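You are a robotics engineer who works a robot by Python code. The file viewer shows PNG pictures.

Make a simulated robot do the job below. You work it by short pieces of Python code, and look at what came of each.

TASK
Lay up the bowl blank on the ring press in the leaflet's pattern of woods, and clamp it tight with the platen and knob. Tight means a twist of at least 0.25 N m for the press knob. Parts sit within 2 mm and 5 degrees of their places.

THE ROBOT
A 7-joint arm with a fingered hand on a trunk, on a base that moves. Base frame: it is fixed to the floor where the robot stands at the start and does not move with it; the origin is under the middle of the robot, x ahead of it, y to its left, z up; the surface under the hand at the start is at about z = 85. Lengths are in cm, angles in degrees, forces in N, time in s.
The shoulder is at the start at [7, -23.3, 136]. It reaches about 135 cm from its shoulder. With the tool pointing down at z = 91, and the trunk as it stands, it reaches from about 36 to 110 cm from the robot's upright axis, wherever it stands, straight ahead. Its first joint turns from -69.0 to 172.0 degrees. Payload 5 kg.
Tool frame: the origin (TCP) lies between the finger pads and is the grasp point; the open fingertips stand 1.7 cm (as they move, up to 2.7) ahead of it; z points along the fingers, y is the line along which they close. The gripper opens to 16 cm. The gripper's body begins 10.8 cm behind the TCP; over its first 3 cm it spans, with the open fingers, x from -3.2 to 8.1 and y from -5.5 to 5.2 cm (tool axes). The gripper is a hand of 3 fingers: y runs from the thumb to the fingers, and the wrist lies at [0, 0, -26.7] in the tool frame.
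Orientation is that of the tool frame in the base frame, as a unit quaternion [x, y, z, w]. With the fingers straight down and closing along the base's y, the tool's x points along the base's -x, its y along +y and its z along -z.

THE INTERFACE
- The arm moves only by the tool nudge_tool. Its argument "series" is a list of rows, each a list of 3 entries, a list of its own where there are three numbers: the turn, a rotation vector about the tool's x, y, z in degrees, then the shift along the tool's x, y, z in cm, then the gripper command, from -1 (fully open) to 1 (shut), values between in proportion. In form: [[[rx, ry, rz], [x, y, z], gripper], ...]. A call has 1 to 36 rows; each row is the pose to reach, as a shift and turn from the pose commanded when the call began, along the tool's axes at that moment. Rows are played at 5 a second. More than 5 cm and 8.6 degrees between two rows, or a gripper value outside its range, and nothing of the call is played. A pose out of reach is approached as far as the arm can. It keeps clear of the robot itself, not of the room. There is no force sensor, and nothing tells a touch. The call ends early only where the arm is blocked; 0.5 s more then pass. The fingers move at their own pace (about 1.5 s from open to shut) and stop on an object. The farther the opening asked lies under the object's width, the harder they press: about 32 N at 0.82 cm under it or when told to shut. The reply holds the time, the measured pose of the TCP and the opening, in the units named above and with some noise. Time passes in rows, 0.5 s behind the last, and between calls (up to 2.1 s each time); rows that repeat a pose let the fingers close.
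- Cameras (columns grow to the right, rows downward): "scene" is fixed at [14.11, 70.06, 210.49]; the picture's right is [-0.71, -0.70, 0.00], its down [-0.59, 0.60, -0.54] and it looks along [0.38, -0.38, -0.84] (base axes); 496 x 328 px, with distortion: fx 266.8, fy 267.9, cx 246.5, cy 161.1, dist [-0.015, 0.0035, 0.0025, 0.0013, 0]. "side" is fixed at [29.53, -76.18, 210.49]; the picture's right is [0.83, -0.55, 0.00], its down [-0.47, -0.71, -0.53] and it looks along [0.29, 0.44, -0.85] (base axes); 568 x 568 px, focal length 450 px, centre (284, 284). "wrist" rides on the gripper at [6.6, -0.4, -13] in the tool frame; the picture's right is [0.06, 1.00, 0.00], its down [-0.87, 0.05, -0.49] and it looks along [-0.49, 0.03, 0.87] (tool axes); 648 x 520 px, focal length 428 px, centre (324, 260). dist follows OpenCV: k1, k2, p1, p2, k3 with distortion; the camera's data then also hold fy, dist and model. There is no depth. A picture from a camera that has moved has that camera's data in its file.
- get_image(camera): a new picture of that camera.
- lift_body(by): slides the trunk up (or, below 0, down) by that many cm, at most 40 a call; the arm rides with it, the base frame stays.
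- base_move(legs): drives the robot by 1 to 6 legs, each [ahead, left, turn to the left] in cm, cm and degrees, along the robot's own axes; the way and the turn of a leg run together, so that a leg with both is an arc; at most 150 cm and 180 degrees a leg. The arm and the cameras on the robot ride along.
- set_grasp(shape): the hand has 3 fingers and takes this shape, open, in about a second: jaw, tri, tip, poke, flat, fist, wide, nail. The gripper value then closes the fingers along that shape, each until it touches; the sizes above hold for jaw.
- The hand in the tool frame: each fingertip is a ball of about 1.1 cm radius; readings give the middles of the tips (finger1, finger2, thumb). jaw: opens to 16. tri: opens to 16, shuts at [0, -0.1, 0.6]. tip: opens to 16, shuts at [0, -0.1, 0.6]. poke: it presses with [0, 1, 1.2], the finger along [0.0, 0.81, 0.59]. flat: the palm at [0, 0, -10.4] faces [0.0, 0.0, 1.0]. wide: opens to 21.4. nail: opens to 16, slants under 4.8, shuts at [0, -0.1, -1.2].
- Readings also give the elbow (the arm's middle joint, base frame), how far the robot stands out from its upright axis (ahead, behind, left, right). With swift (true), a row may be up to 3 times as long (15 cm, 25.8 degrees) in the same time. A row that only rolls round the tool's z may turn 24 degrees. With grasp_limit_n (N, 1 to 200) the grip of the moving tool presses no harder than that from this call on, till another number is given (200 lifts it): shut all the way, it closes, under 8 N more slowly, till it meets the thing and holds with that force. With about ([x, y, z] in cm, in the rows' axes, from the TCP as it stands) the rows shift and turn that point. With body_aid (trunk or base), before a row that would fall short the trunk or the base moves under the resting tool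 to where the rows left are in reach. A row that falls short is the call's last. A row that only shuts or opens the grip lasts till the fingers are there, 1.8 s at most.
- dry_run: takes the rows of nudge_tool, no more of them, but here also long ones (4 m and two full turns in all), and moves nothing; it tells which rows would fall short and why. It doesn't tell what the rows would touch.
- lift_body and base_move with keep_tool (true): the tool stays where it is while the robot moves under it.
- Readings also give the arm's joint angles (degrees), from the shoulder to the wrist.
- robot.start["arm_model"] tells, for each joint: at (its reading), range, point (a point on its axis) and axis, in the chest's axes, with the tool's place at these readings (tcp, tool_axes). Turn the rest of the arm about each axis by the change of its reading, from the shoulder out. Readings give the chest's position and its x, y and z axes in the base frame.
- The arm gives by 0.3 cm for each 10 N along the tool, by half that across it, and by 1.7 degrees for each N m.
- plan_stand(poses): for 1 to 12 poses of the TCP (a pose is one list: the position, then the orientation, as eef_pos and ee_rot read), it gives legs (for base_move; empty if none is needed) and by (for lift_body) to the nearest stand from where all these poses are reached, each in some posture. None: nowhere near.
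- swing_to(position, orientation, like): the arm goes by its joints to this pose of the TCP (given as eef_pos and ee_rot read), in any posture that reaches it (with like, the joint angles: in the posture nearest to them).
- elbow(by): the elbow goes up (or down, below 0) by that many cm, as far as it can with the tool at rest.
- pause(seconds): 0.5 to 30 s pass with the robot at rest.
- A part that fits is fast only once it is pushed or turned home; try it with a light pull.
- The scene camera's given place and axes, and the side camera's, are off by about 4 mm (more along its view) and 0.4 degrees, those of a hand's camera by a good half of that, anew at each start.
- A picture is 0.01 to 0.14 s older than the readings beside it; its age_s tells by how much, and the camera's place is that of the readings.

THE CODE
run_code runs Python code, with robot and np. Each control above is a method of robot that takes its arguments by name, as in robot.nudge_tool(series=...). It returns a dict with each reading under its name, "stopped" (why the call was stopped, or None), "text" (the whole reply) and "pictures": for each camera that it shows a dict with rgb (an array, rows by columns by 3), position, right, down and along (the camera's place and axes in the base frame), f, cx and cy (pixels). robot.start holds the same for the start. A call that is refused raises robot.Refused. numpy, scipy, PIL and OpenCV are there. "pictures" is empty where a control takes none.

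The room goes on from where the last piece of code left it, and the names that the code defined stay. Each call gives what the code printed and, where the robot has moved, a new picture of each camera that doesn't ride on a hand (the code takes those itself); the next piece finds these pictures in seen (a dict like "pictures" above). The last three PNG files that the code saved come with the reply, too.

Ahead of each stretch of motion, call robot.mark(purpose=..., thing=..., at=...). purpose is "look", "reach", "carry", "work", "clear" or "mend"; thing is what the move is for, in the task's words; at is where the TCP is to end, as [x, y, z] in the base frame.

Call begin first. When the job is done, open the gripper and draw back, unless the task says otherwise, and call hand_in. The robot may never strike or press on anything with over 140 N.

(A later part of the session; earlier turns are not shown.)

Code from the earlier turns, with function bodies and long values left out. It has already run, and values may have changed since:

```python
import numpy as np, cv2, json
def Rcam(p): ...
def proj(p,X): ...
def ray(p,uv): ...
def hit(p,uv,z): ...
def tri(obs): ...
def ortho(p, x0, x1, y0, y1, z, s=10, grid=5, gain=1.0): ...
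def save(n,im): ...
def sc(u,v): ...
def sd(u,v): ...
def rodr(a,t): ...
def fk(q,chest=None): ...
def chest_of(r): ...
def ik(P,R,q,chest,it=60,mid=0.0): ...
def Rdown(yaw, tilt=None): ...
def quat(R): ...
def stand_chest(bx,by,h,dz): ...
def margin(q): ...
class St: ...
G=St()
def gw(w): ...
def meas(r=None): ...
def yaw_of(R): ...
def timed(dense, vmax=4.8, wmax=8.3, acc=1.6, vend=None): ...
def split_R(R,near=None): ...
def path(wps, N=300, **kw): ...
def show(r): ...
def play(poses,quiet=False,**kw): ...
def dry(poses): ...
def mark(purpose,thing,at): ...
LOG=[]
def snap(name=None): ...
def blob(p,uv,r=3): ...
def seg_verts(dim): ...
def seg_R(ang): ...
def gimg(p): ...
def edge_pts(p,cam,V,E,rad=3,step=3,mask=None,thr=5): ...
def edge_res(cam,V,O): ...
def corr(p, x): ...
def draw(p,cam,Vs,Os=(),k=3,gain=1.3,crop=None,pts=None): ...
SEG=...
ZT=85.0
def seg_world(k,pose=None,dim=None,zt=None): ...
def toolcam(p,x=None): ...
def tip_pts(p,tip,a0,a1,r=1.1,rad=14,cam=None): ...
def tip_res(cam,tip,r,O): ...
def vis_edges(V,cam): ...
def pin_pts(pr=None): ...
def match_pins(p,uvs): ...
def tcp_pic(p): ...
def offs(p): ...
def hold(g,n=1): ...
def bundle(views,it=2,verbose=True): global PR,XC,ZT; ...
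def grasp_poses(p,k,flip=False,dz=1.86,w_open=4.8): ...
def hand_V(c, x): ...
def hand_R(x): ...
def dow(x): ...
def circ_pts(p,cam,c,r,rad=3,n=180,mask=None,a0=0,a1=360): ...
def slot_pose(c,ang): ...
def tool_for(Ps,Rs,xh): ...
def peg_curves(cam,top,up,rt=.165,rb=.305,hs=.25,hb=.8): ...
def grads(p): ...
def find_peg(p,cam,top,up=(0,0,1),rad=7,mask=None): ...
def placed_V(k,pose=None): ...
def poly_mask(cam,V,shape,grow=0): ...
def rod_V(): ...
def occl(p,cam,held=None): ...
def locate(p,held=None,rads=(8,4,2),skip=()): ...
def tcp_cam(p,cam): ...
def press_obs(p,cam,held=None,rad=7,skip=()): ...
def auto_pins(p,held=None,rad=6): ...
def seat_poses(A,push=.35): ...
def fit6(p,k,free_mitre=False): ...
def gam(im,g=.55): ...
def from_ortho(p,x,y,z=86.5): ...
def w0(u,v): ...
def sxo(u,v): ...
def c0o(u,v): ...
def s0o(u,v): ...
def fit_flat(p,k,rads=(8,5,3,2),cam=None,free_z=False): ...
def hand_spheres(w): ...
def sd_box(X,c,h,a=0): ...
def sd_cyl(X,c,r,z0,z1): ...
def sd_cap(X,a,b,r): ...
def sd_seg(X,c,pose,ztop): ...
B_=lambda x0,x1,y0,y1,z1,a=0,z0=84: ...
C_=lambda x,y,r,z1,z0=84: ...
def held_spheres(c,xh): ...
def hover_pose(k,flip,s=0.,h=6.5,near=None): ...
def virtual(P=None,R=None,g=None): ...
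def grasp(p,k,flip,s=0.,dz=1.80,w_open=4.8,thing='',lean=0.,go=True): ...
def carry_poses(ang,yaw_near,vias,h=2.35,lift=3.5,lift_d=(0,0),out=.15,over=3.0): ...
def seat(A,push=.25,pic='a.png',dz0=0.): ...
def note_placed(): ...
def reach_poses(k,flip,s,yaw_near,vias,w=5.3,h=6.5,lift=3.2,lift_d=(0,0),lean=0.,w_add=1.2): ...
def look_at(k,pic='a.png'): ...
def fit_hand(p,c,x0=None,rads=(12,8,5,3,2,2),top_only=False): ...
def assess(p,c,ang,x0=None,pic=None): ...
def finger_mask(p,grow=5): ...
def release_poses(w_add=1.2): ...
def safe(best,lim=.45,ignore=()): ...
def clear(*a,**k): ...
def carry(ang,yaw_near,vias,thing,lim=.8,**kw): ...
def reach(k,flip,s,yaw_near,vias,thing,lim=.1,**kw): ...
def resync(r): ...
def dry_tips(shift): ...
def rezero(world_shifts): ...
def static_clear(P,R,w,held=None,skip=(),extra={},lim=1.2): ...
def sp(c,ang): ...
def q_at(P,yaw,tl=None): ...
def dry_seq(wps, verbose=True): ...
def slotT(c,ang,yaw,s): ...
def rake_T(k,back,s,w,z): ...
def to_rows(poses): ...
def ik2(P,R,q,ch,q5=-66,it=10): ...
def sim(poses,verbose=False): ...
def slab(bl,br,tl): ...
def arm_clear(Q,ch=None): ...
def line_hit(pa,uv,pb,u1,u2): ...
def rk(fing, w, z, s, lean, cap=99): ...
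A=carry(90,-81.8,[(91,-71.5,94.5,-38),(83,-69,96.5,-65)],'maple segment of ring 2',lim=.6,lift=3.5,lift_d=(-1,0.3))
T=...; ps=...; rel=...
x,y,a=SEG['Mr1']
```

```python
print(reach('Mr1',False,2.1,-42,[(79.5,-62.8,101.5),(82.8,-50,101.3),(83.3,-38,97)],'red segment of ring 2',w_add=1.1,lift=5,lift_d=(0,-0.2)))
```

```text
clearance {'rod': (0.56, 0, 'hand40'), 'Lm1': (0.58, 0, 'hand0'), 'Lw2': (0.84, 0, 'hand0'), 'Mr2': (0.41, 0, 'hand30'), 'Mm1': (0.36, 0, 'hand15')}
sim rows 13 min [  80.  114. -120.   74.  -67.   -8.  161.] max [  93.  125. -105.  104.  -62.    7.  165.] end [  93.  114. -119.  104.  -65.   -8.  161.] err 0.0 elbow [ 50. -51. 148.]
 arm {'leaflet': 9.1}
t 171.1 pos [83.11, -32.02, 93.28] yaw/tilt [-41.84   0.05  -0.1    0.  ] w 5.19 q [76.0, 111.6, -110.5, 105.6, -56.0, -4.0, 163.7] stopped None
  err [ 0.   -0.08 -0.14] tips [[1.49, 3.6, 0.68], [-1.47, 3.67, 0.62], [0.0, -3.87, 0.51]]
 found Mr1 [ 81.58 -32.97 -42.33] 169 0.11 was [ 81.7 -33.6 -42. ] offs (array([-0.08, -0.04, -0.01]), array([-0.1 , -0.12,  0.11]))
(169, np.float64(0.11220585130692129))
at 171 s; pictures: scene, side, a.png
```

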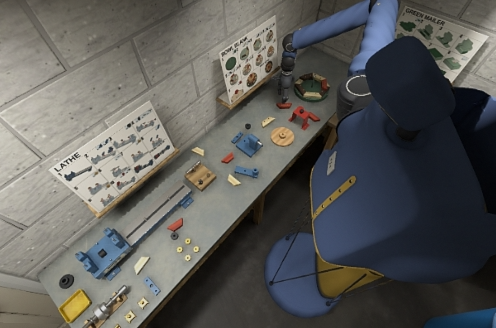

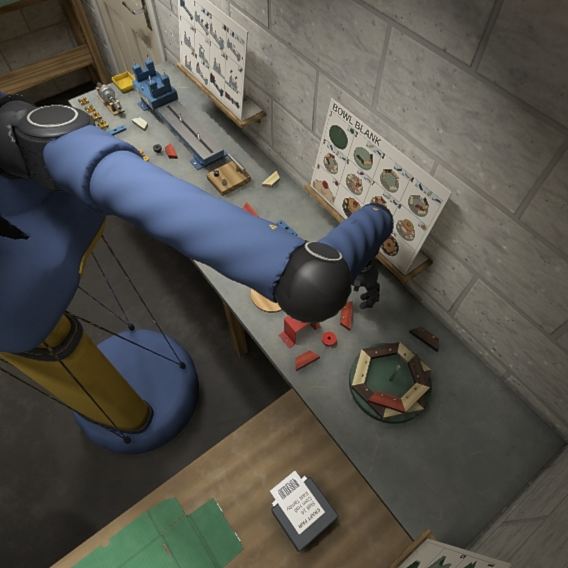

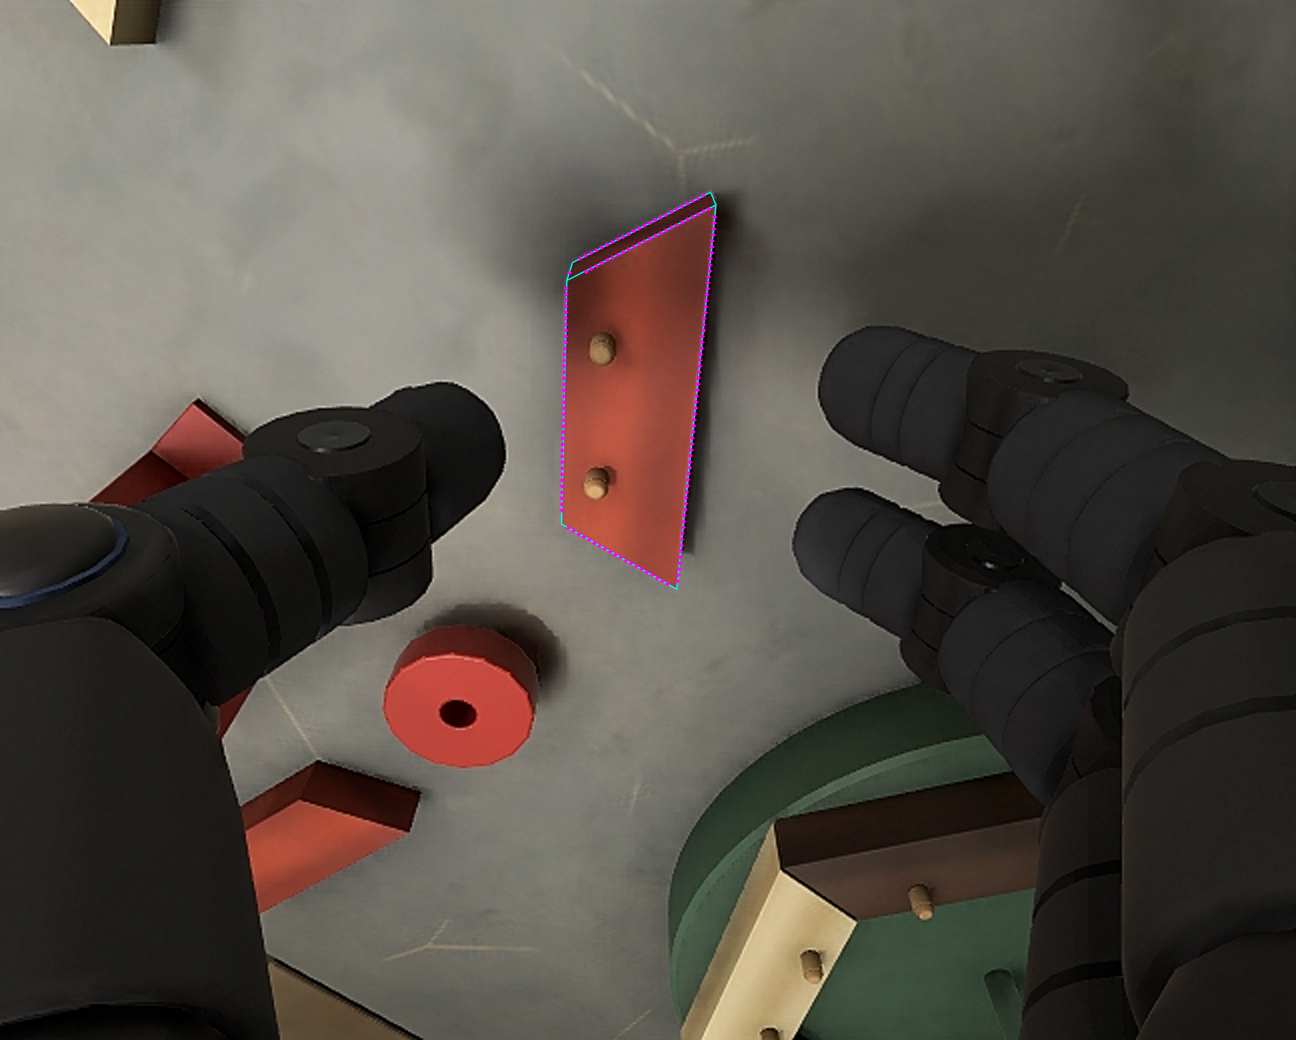

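```python
WKn=G.W
xh=grasp(G.W,'Mr1',False,2.1,dz=1.83,thing='red segment of ring 2')
ps,T=carry_poses(210,38.2,[(83.5,-39,94,-15),(83.5,-46,96.5,18)],lift=3.5)
print(T,[(p[0].round(1).tolist(),round(yaw_of(p[1]))) for p in ps]); print(G.best)
```

```text
clearance {'Mr1': (0.56, 4, 'hand30')}
t 174.2 pos [83.15, -31.43, 87.02] yaw/tilt [-42.46  -0.15   0.06   0.  ] w 2.84 q [76.6, 106.8, -119.2, 101.9, -47.9, -4.5, 164.9] stopped None
  err [ 0.02 -0.02  0.09] tips [[1.54, 2.38, 0.6], [-1.5, 2.44, 0.6], [0.03, -2.4, 0.39]]
 in hand [-2.13  0.11  0.09  1.75  0.5   0.49] 240 0.11 [[-0.2, 0.2], [0.0, -0.2]] expected [-2.1  -0.06  0.05  0.   -0.    0.  ]
 piece in world [ 81.76 -32.97  86.77] tilt [-1.74  0.32 -0.59]
 clearance {'rod': (0.86, 14, 'hand40'), 'Mw2': (0.82, 14, 'piece')}
sim rows 15 min [  88.  109. -126.   87.  -66.   -9.   58.] max [  97.  120. -112.  102.  -55.    1.  162.] end [  94.  120. -117.   87.  -65.   -1.   58.] err 0.0 elbow [ 43. -52. 147.]
[ 82.94 -50.68  94.02] [([83.1, -31.4, 88.0], -42), ([83.1, -31.4, 90.3], -42), ([83.2, -32.8, 92.0], -38), ([83.4, -35.1, 92.8], -30), ([83.5, -37.3, 93.5], -22), ([83.5, -39.4, 94.1], -13), ([83.5, -41.2, 94.9], -5), ([83.5, -42.9, 95.6], 3), ([83.5, -44.5, 96.2], 11), ([83.5, -46.2, 96.5], 19), ([83.4, -47.9, 96.8], 27), ([83.3, -49.4, 96.9], 34), ([83.2, -50.5, 96.9], 39), ([83.0, -50.7, 95.0], 39), ([82.9, -50.7, 94.0], 39)]
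{'rod': (0.86, 14, 'hand40'), 'Mw2': (0.82, 14, 'piece')}
at 174 s; pictures: scene, side, a.png
```

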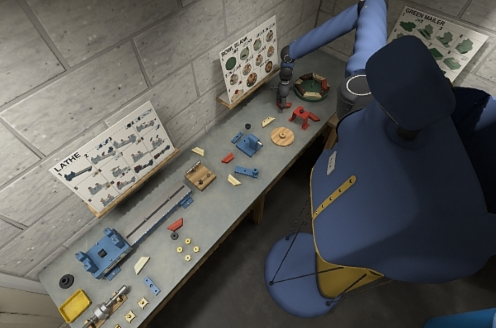

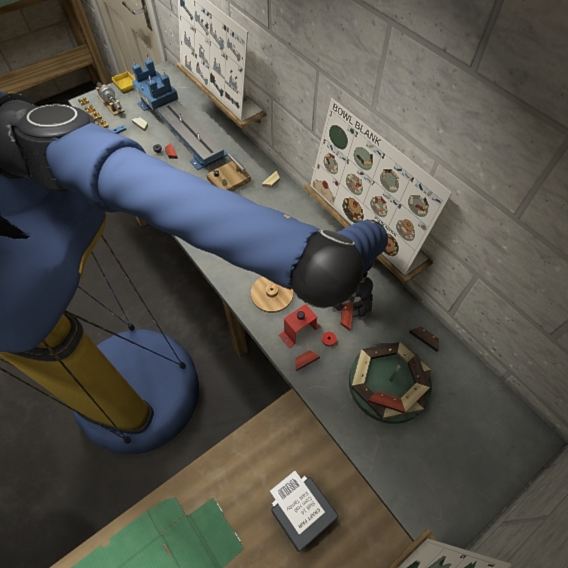

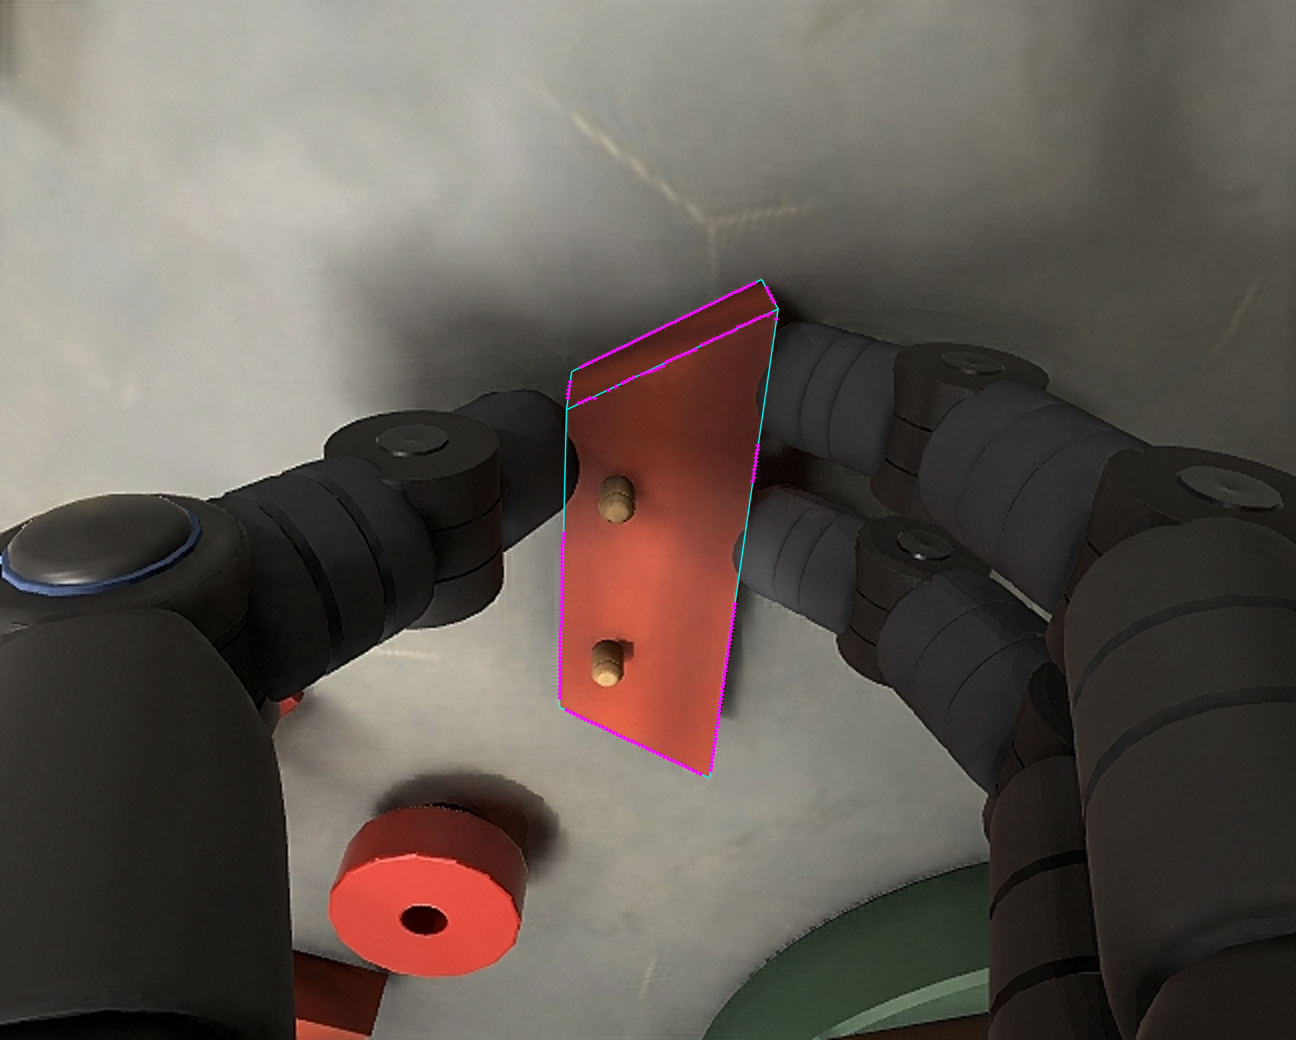

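```python
WKn2=LOG[-1]
A=carry(210,38.2,[(83.5,-39,94,-15),(83.5,-46,96.5,18)],'red segment of ring 2',lim=.6,lift=3.5); print(A['ok'])
if A['ok']: seat(A,pic='b.png',push=.35)
```

```text
clearance {'rod': (0.86, 14, 'hand40'), 'Mw2': (0.82, 14, 'piece')}
sim rows 15 min [  88.  109. -126.   87.  -66.   -9.   58.] max [  97.  120. -112.  102.  -55.    1.  162.] end [  94.  120. -117.   87.  -65.   -1.   58.] err 0.0 elbow [ 43. -52. 147.]
t 178.4 pos [82.98, -50.77, 94.02] yaw/tilt [38.66  0.27 -1.02  0.  ] w 2.84 q [61.5, 114.8, -109.2, 90.4, -43.2, 10.9, 69.7] stopped None
  err [ 0.04 -0.09  0.  ] tips [[1.54, 2.38, 0.6], [-1.5, 2.44, 0.6], [0.03, -2.4, 0.39]]
 in hand [-2.13  0.1   0.11  1.72  0.47  0.48] 246 0.11 [[-0.1, 0.4], [0.2, -0.2]]
 locate: shift [-0.15 -0.12 -0.05] turn [-0.22  0.01  0.05] pegs [[-0.1, -0.2], [0.1, 0.0], [-0.3, -0.3], [0.4, 0.2]] rim 0 edges {'Lw1': (8, 0.38), 'Lw2': (7, 0.57), 'Lm2': (6, 0.42), 'Lw3': (66, 0.44), 'Lm3': (55, 0.1), 'Mw2': (55, 0.21), 'Mm1': (5, 0.28)}
 piece - seat (along, outward, up) [-0.1   0.1   2.35] turn [-0.04 -0.25 -0.05] tcp-cmd [-0.1  -0.04 -0.05]
True
t 180.2 pos [82.95, -50.95, 91.65] yaw/tilt [38.66  0.43 -0.97  0.  ] w 2.84 q [61.9, 112.9, -112.4, 88.7, -40.4, 11.3, 70.2] stopped None
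  err [ 0.02 -0.13  0.33] tips [[1.54, 2.38, 0.6], [-1.5, 2.44, 0.6], [0.03, -2.4, 0.39]]
 in hand [-2.13  0.08  0.07  0.9   0.32  0.44] 186 0.1 [[0.1, 0.4], [-0.1, -0.2]]
 locate: shift [-0.09 -0.02 -0.02] turn [-0.27  0.02  0.1 ] pegs [[0.4, -0.5], [-0.0, -0.1], [-0.0, 0.1], [-0.2, -0.4], [0.2, 0.2]] rim 0 edges {'Lw2': (6, 0.54), 'Lm2': (11, 0.25), 'Lw3': (67, 0.45), 'Lm3': (57, 0.11), 'Mw2': (80, 0.12)}
 piece - seat (along, outward, up) [-0.04  0.01  0.02] turn [ 0.81 -0.25  0.01] tcp-cmd [-0.09  0.01  0.28]
at 180 s; pictures: scene, side, a.png, b.png
```

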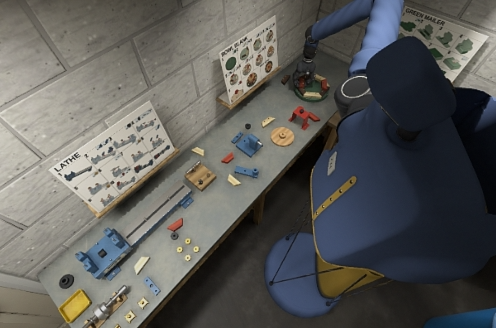

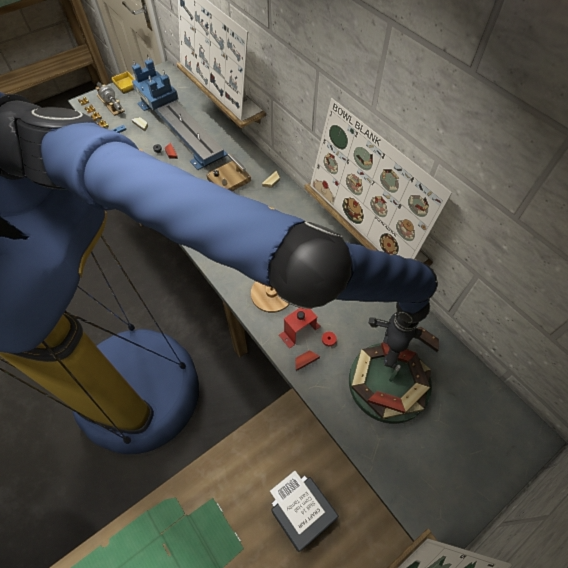

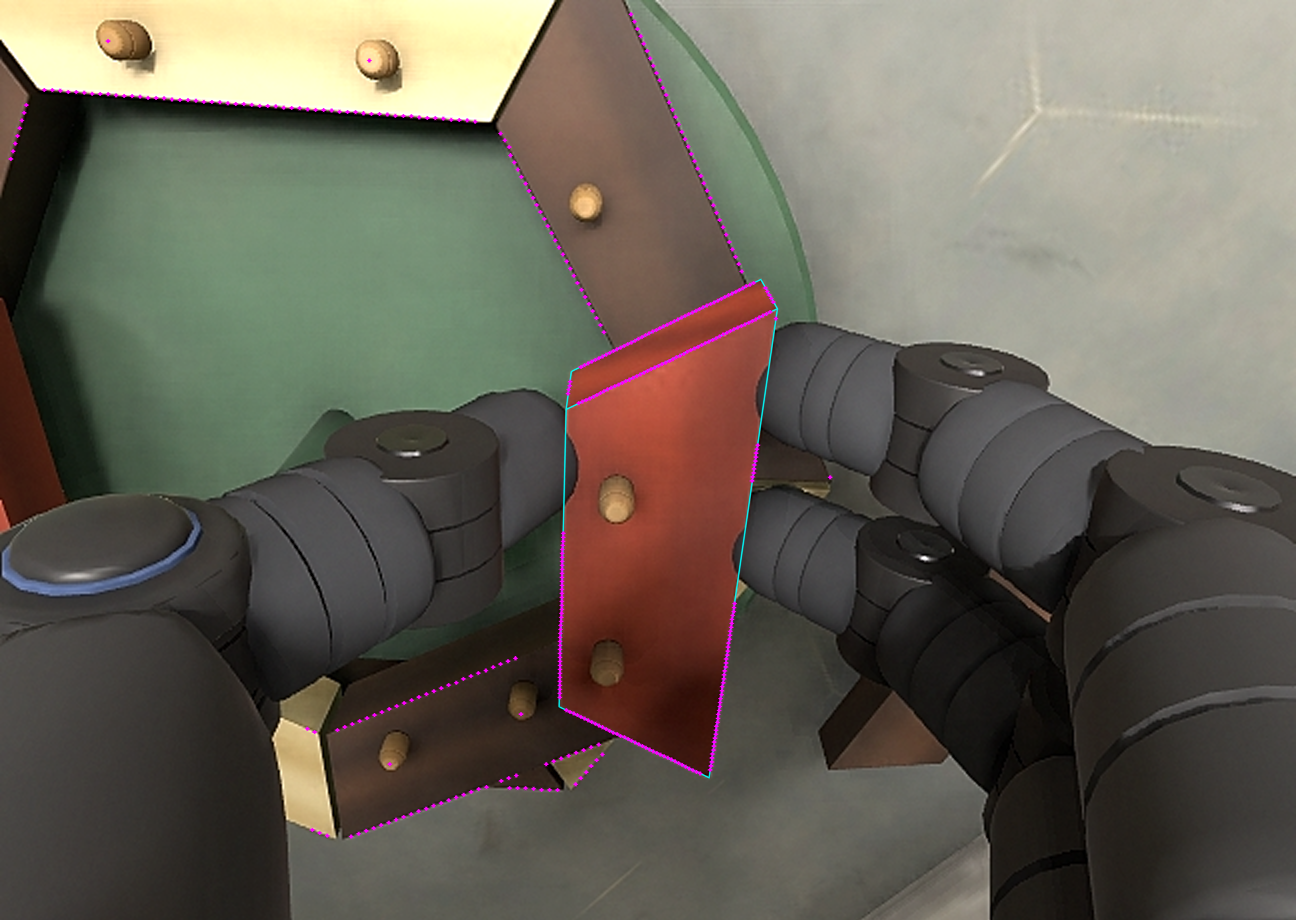

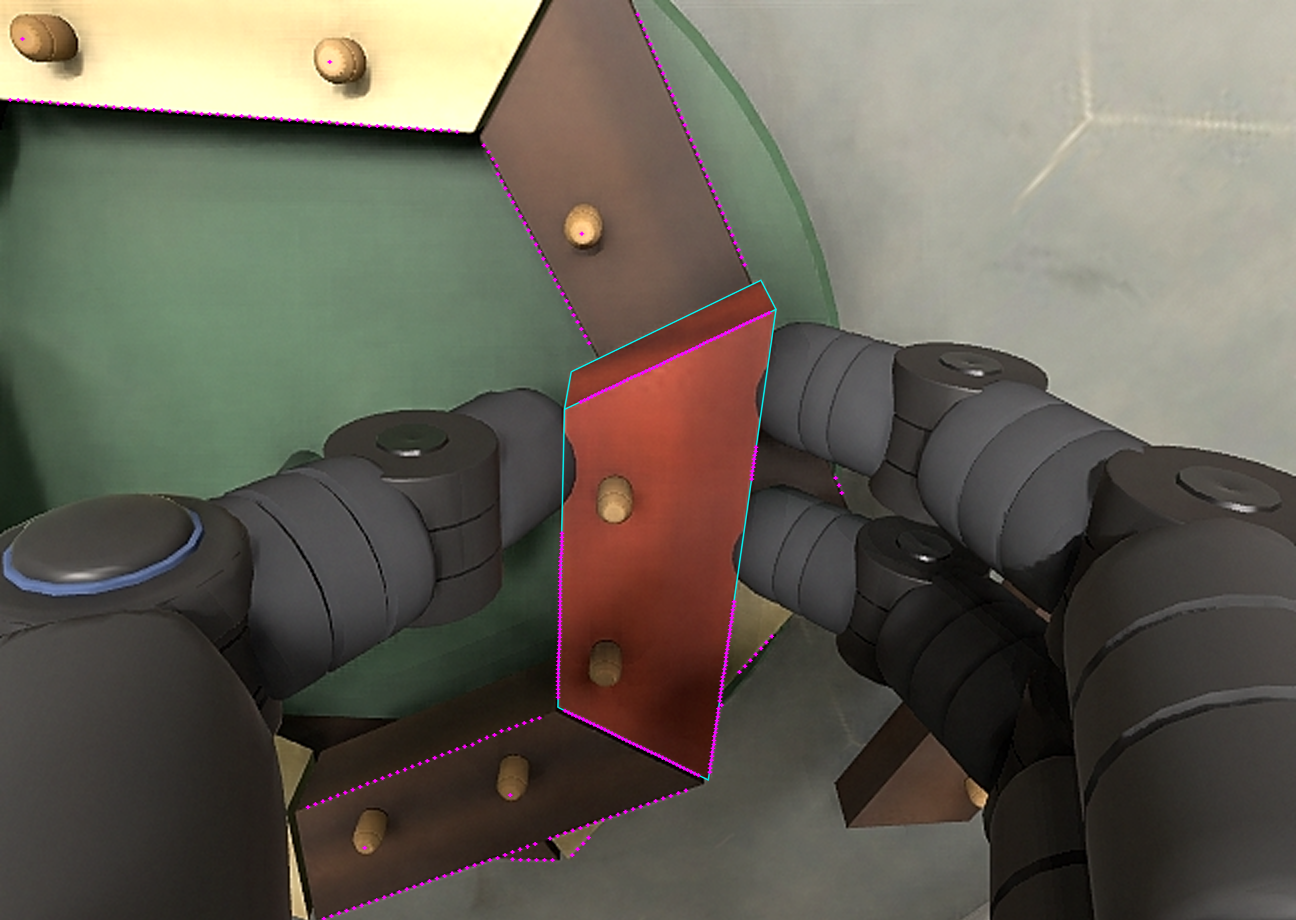

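```python
note_placed()
rel,ps,T=reach_poses('Mm2',False,2.1,176.3,[(82.8,-45,98.5,55),(81,-29,98,125)],w_add=1.1,lift=5,lift_d=(0.1,0.2))
print(T,[(p[0].round(1).tolist(),round(yaw_of(p[1]))) for p in ps]); print(G.best)
x,y,a=SEG['Mm2']
for s in(2.1,):
    P=np.array([x,y,ZT+1.8])+s*Rdown(a)[:,0]; print(s,static_clear(P,Rdown(a),5.0,lim=3))
if safe(G.best,.4): print(reach('Mm2',False,2.1,176.3,[(82.8,-45,98.5,55),(81,-29,98,125)],'maple segment of ring 2',w_add=1.1,lift=5,lift_d=(0.1,0.2)))
```

```text
clearance {'rod': (0.31, 0, 'hand40'), 'Lm2': (0.67, 0, 'hand15'), 'Lw3': (0.53, 0, 'hand15'), 'Mr1': (0.39, 0, 'hand0')}
sim rows 21 min [  83.  105. -121.   87.  -66.  -13.  -38.] max [  92.  120. -109.  116.  -56.    5.   62.] end [  92.  105. -121.  116.  -64.  -13.  -38.] err 0.0 elbow [ 57. -47. 148.]
 arm {'leaflet': 9.7}
[ 80.56 -16.8   93.42] [([83.0, -50.8, 92.6], 39), ([83.0, -50.7, 95.0], 39), ([83.0, -50.0, 97.2], 40), ([82.9, -47.5, 98.1], 47), ([82.8, -44.9, 98.5], 55), ([82.6, -42.6, 98.5], 64), ([82.4, -40.6, 98.5], 72), ([82.2, -38.7, 98.4], 80), ([81.9, -36.8, 98.4], 88), ([81.7, -35.1, 98.3], 97), ([81.4, -33.4, 98.2], 105), ([81.2, -31.6, 98.1], 113), ([81.0, -29.8, 98.0], 122), ([80.9, -27.9, 97.9], 130), ([80.8, -25.9, 97.5], 138), ([80.8, -24.0, 96.8], 146), ([80.7, -22.0, 96.0], 155), ([80.6, -20.0, 95.1], 163), ([80.6, -18.3, 94.2], 170), ([80.6, -17.2, 93.6], 175), ([80.6, -16.8, 93.4], 176)]
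{'rod': (0.31, 0, 'hand40'), 'Lm2': (0.67, 0, 'hand15'), 'Lw3': (0.53, 0, 'hand15'), 'Mr1': (0.39, 0, 'hand0')}
2.1 {'platen': (1.69, 20), 'Mm2': (0.75, 30)}
at 180 s; pictures: none, as the robot has not moved
```

```python
print(reach('Mm2',False,2.1,176.3,[(82.8,-45,98.5,55),(81,-29,98,125)],'maple segment of ring 2',w_add=0.9,lift=5,lift_d=(0.05,0.3)))
```

```text
clearance {'rod': (0.33, 0, 'hand40'), 'Lm2': (0.67, 0, 'hand15'), 'Lw3': (0.53, 0, 'hand15'), 'Mr1': (0.29, 0, 'hand0')}
sim rows 21 min [  83.  105. -121.   87.  -66.  -13.  -38.] max [  92.  120. -109.  116.  -56.    5.   62.] end [  92.  105. -121.  116.  -64.  -13.  -38.] err 0.0 elbow [ 57. -47. 148.]
 arm {'leaflet': 9.7}
t 186.8 pos [80.39, -16.75, 93.47] yaw/tilt [176.27   0.01   0.32   0.  ] w 5.19 q [44.1, 103.0, -84.9, 117.7, -50.1, -8.8, -34.3] stopped None
  err [-0.17  0.05  0.05] tips [[1.45, 3.58, 0.61], [-1.52, 3.51, 0.67], [0.01, -3.76, 0.47]]
 found Mm2 [ 80.43 -15.35 176.54] 172 0.1 was [ 80.7 -14.8 176.3] offs (array([-0.11,  0.04, -0.03]), array([ 0.12,  0.44, -0.07]))
(172, np.float64(0.09552101335526664))
at 187 s; pictures: scene, side, a.png
```

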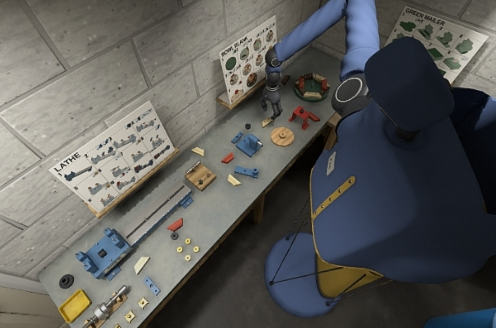

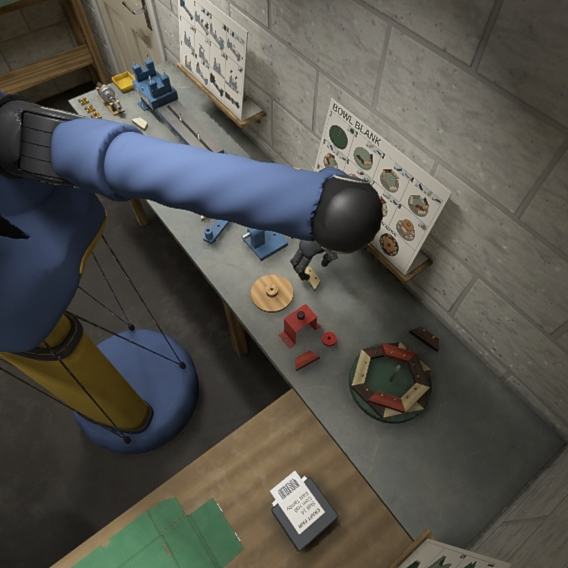

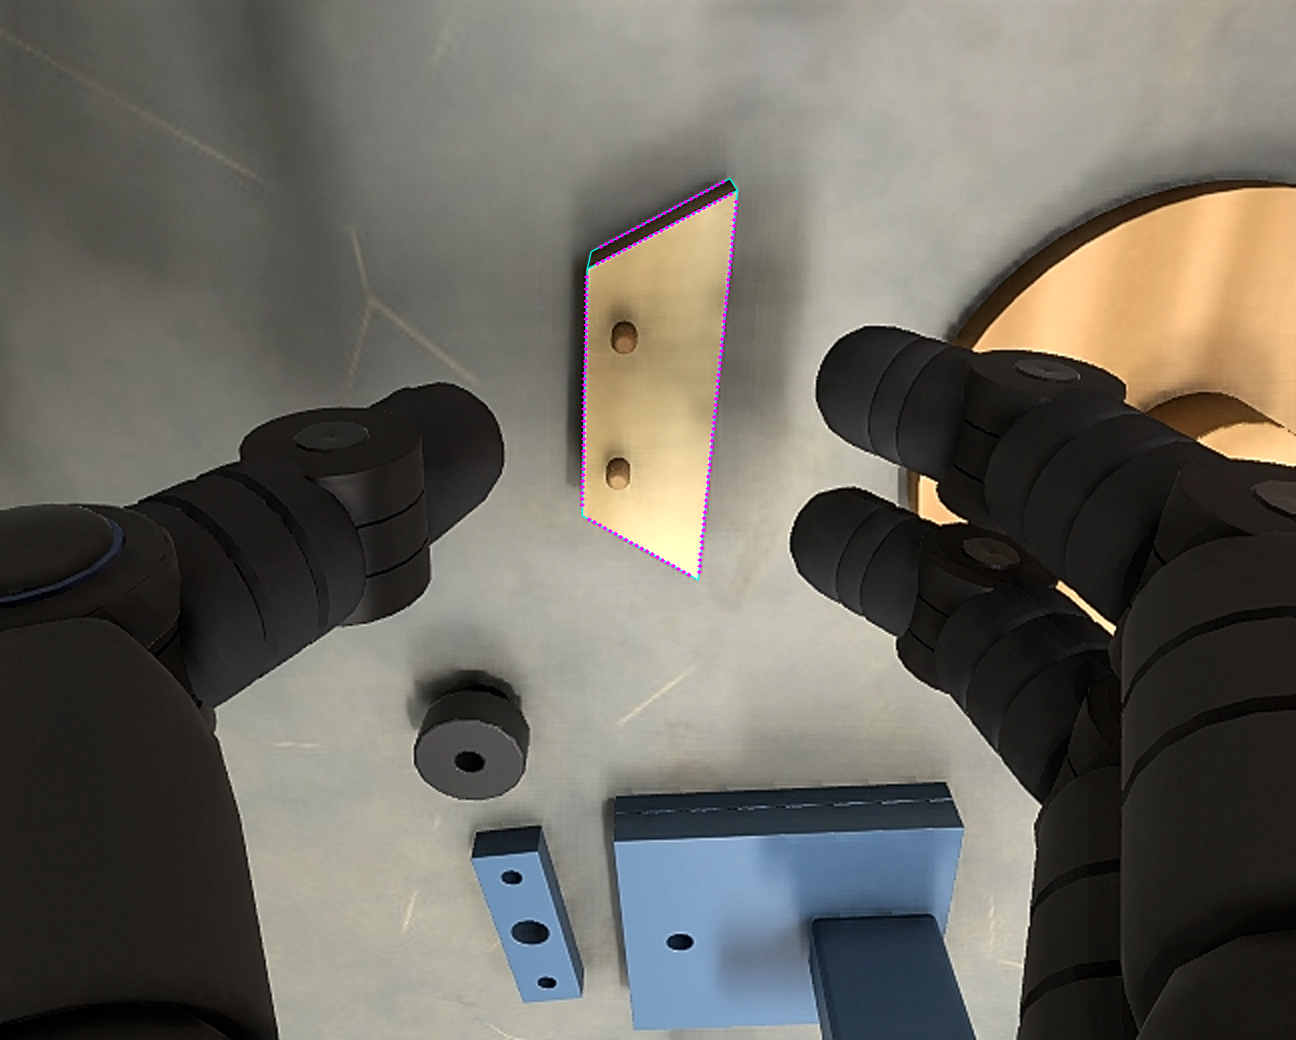

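```python
print(G.r['elbow']); c_=arm_clear([np.array(G.r['joint angles'])]); assert c_>3
xh=grasp(G.W,'Mm2',False,2.1,dz=1.83,thing='maple segment of ring 2')
ps,T=carry_poses(270,98.2,[(80,-28,94,150),(77.5,-41,96.3,115)],lift=3.5)
print(T,[(p[0].round(1).tolist(),round(yaw_of(p[1]))) for p in ps]); print(G.best)
```

```text
[61.43, -42.83, 157.57]
 arm {'leaflet': 10.6}
 clearance {'Mm2': (0.6, 4, 'hand0')}
t 189.3 pos [80.3, -17.42, 86.83] yaw/tilt [176.19   0.16  -0.17   0.  ] w 3.01 q [40.7, 98.9, -89.0, 113.4, -42.4, -11.3, -36.5] stopped None
  err [-0.05  0.07 -0.04] tips [[1.54, 2.49, 0.57], [-1.49, 2.4, 0.63], [-0.04, -2.34, 0.42]]
 in hand [-2.14  0.16 -0.06  1.31  0.54  0.18] 243 0.1 [[-0.0, -0.1], [-0.2, -0.1]] expected [-2.1  -0.06  0.05  0.   -0.    0.  ]
 piece in world [ 80.31 -15.31  86.79] tilt [-1.44  0.45 -0.53]
 clearance {'rod': (0.8, 14, 'hand40'), 'Mr1': (0.79, 14, 'piece')}
sim rows 15 min [  49.   99. -117.   95.  -66.  -11.  -37.] max [ 93. 128. -95. 115. -46.  -2.   1.] end [  93.  127. -116.   95.  -66.   -4.   -1.] err 0.0 elbow [ 37. -53. 147.]
[ 75.44 -50.01  93.86] [([80.4, -17.5, 87.9], 177), ([80.4, -17.5, 90.2], 177), ([80.3, -19.2, 91.9], 172), ([80.2, -22.2, 92.8], 165), ([80.1, -25.4, 93.5], 157), ([80.0, -28.5, 94.1], 149), ([79.6, -31.4, 94.8], 141), ([79.1, -34.2, 95.3], 133), ([78.4, -37.0, 95.8], 125), ([77.7, -40.2, 96.2], 117), ([76.8, -43.9, 96.5], 109), ([75.9, -47.5, 96.8], 102), ([75.4, -49.8, 96.7], 98), ([75.4, -50.0, 94.8], 98), ([75.4, -50.0, 93.9], 98)]
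{'rod': (0.8, 14, 'hand40'), 'Mr1': (0.79, 14, 'piece')}
at 189 s; pictures: scene, side, a.png
```

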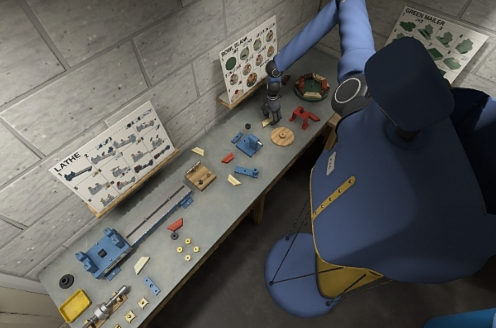

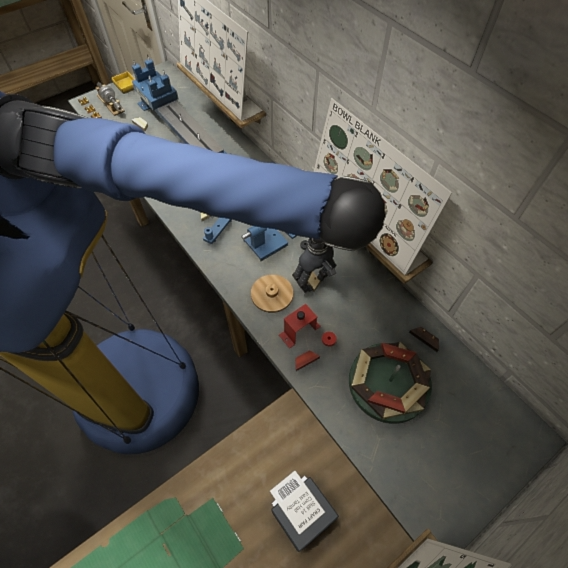

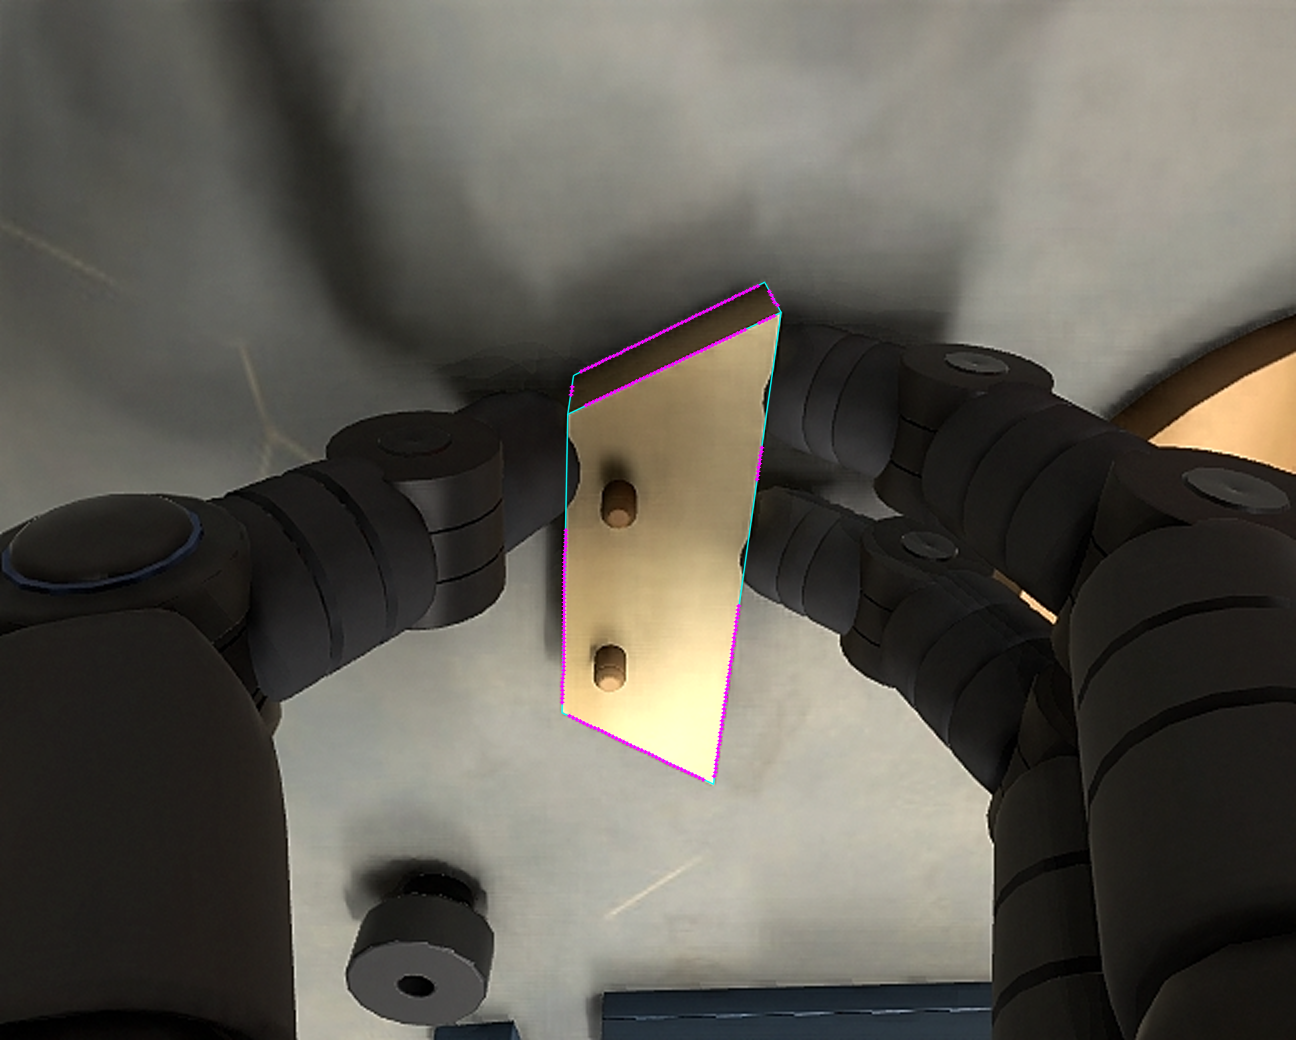

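```python
A=carry(270,98.2,[(80,-28,94,150),(77.5,-41,96.3,115)],'maple segment of ring 2',lim=.6,lift=3.5); print(A['ok'])
if A['ok']: seat(A,pic='b.png',push=.33)
```

```text
clearance {'rod': (0.8, 14, 'hand40'), 'Mr1': (0.79, 14, 'piece')}
sim rows 15 min [  49.   99. -117.   95.  -66.  -11.  -37.] max [ 93. 128. -95. 115. -46.  -2.   1.] end [  93.  127. -116.   95.  -66.   -4.   -1.] err 0.0 elbow [ 37. -53. 147.]
t 193.3 pos [75.48, -50.09, 93.74] yaw/tilt [98.38  0.61 -0.53  0.  ] w 2.94 q [52.5, 118.4, -110.4, 98.8, -33.5, 9.6, 13.6] stopped None
  err [ 0.04 -0.08 -0.12] tips [[1.54, 2.49, 0.57], [-1.49, 2.4, 0.63], [-0.04, -2.34, 0.42]]
 in hand [-2.14  0.14 -0.05  1.23  0.78  0.19] 243 0.12 [[-0.2, -0.4], [-0.1, -0.2]]
 locate: shift [-0.01 -0.15 -0.04] turn [ 0.   -0.1   0.05] pegs [[-0.3, -1.6], [0.2, 0.3], [-0.1, -0.1]] rim 0 edges {'Lw1': (27, 0.17), 'Lm2': (7, 0.42), 'Lw3': (6, 0.07), 'Lm3': (68, 0.07), 'Mr2': (17, 0.19), 'Mw2': (4, 0.1), 'Mr1': (59, 0.11)}
 piece - seat (along, outward, up) [-0.01  0.22  2.24] turn [ 0.07 -0.04  0.04] tcp-cmd [-0.02 -0.02 -0.17]
True
t 194.9 pos [75.39, -50.19, 91.51] yaw/tilt [98.38  0.61 -0.42  0.  ] w 2.99 q [52.9, 116.4, -113.1, 97.1, -31.3, 9.6, 13.9] stopped None
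  err [-0.09  0.03  0.21] tips [[1.52, 2.38, 0.49], [-1.49, 2.4, 0.63], [-0.04, -2.34, 0.42]]
 in hand [-2.13  0.13 -0.08  1.38  0.9   0.26] 186 0.11 [[-0.1, -0.4], [-0.1, 0.1]]
 locate: shift [-0.07 -0.14  0.03] turn [ 0.09  0.11 -0.07] pegs [[-0.1, -1.8], [-0.2, 0.1], [-0.4, -0.1]] rim 0 edges {'Lw1': (31, 0.17), 'Lm2': (5, 0.59), 'Lw3': (12, 0.26), 'Lm3': (65, 0.29), 'Mr2': (42, 0.53), 'Mr1': (81, 0.08)}
 piece - seat (along, outward, up) [-0.04 -0.02  0.09] turn [ 0.12  0.32 -0.12] tcp-cmd [-0.05 -0.03  0.23]
at 195 s; pictures: scene, side, a.png, b.png
```

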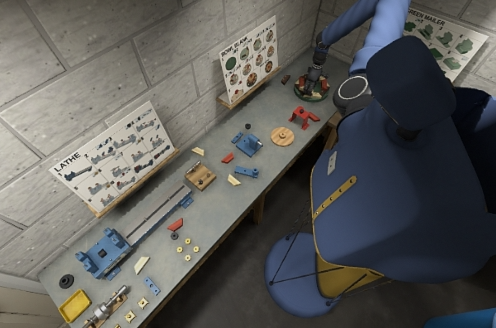

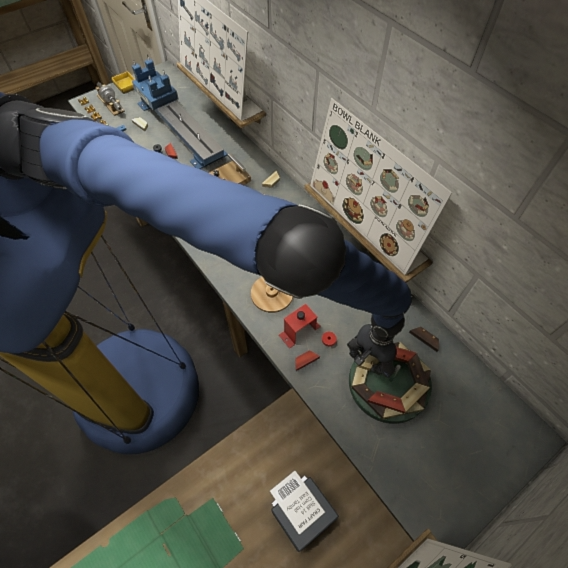

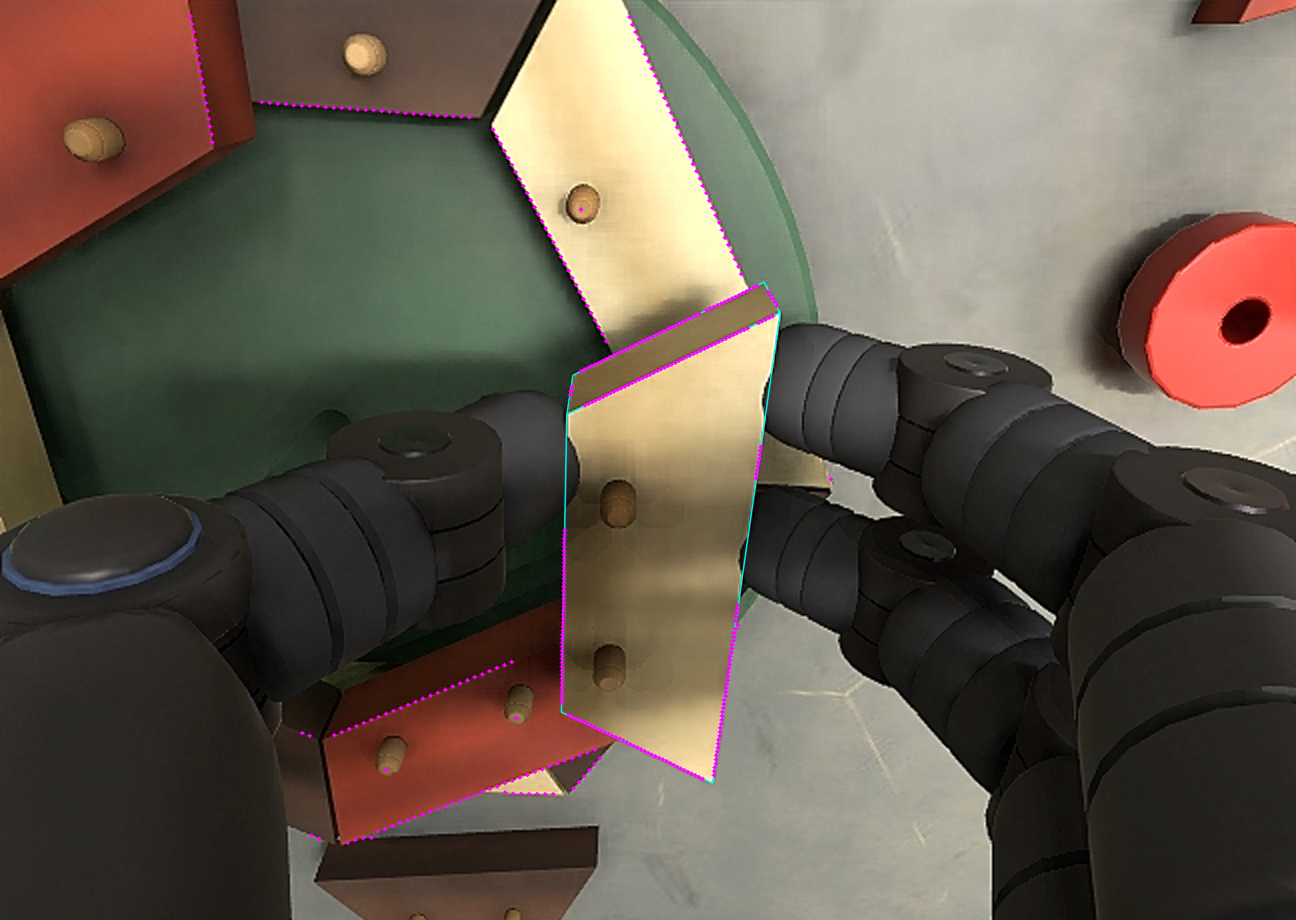

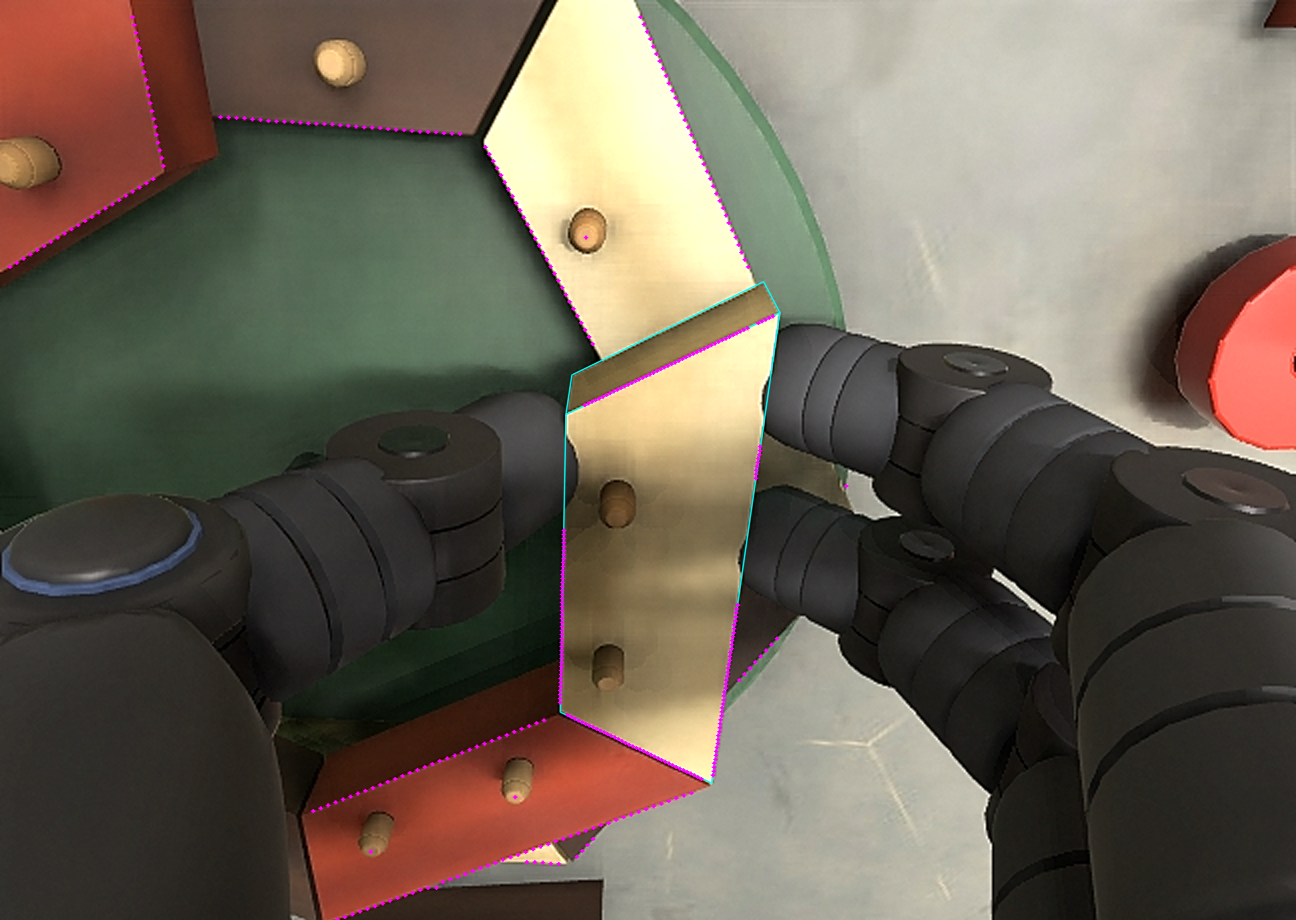

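```python
note_placed()
V_=[(78,-48.5,99.5,110),(88,-50,98,160)]
rel,ps,T=reach_poses('Mw1',False,2.1,195.8,V_,w_add=1.0,lift=5,lift_d=(-0.25,0.2))
print(T,[(p[0].round(1).tolist(),round(yaw_of(p[1]))) for p in ps]); print(G.best); dry(rel+ps)
x,y,a=SEG['Mw1']
for s in(2.1,-2.1):
    P=np.array([x,y,ZT+1.8])+s*Rdown(a)[:,0]; print(s,static_clear(P,Rdown(a),5.0,lim=3))
```

```text
clearance {'wall': (1.19, 16, 'hand40'), 'rod': (0.41, 0, 'hand40'), 'Lw3': (0.56, 0, 'hand15'), 'Lm3': (0.4, 0, 'hand15'), 'Mm2': (0.23, 0, 'hand0')}
sim rows 17 min [  83.  102. -126.   60.  -66.   -2. -104.] max [  96.  127. -108.   98.  -55.   13.    2.] end [  96.  102. -126.   60.  -63.   13. -104.] err 0.0 elbow [ 60. -45. 147.]
 arm {'wall': 4.1, 'leaflet': 8.9}
[ 97.68 -54.19  93.42] [([75.4, -50.2, 92.4], 98), ([75.2, -50.1, 94.7], 98), ([75.4, -49.9, 97.0], 99), ([76.8, -48.9, 98.9], 105), ([78.6, -48.5, 99.5], 113), ([80.2, -48.6, 99.4], 120), ([81.7, -48.7, 99.3], 128), ([83.2, -49.0, 99.0], 136), ([84.7, -49.3, 98.7], 144), ([86.3, -49.6, 98.4], 152), ([88.0, -50.0, 98.0], 160), ([89.9, -50.5, 97.4], 168), ([91.9, -51.4, 96.5], 176), ([94.1, -52.4, 95.4], -176), ([96.0, -53.3, 94.4], -170), ([97.2, -54.0, 93.7], -166), ([97.7, -54.2, 93.4], -164)]
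{'wall': (1.19, 16, 'hand40'), 'rod': (0.41, 0, 'hand40'), 'Lw3': (0.56, 0, 'hand15'), 'Lm3': (0.4, 0, 'hand15'), 'Mm2': (0.23, 0, 'hand0')}
19 every row is in reach
fingertips at the last pose, as now bent (base frame): [[95.7, -56.3, 92.9], [94.9, -53.4, 92.8], [99.9, -53.6, 93.0]]
2.1 {'wall': (1.29, 40), 'plate': (1.26, 21), 'Mw1': (0.75, 30), 'Lm2': (2.18, 23), 'Mw2': (1.61, 25), 'Mr1': (1.59, 25)}
-2.1 {'wall': (2.16, 40), 'plate': (1.22, 6), 'Mw1': (0.75, 30), 'Lm2': (1.64, 23), 'Lw3': (1.89, 23), 'Mw2': (1.93, 10), 'Mr1': (1.86, 10)}
at 195 s; pictures: scene, side
```

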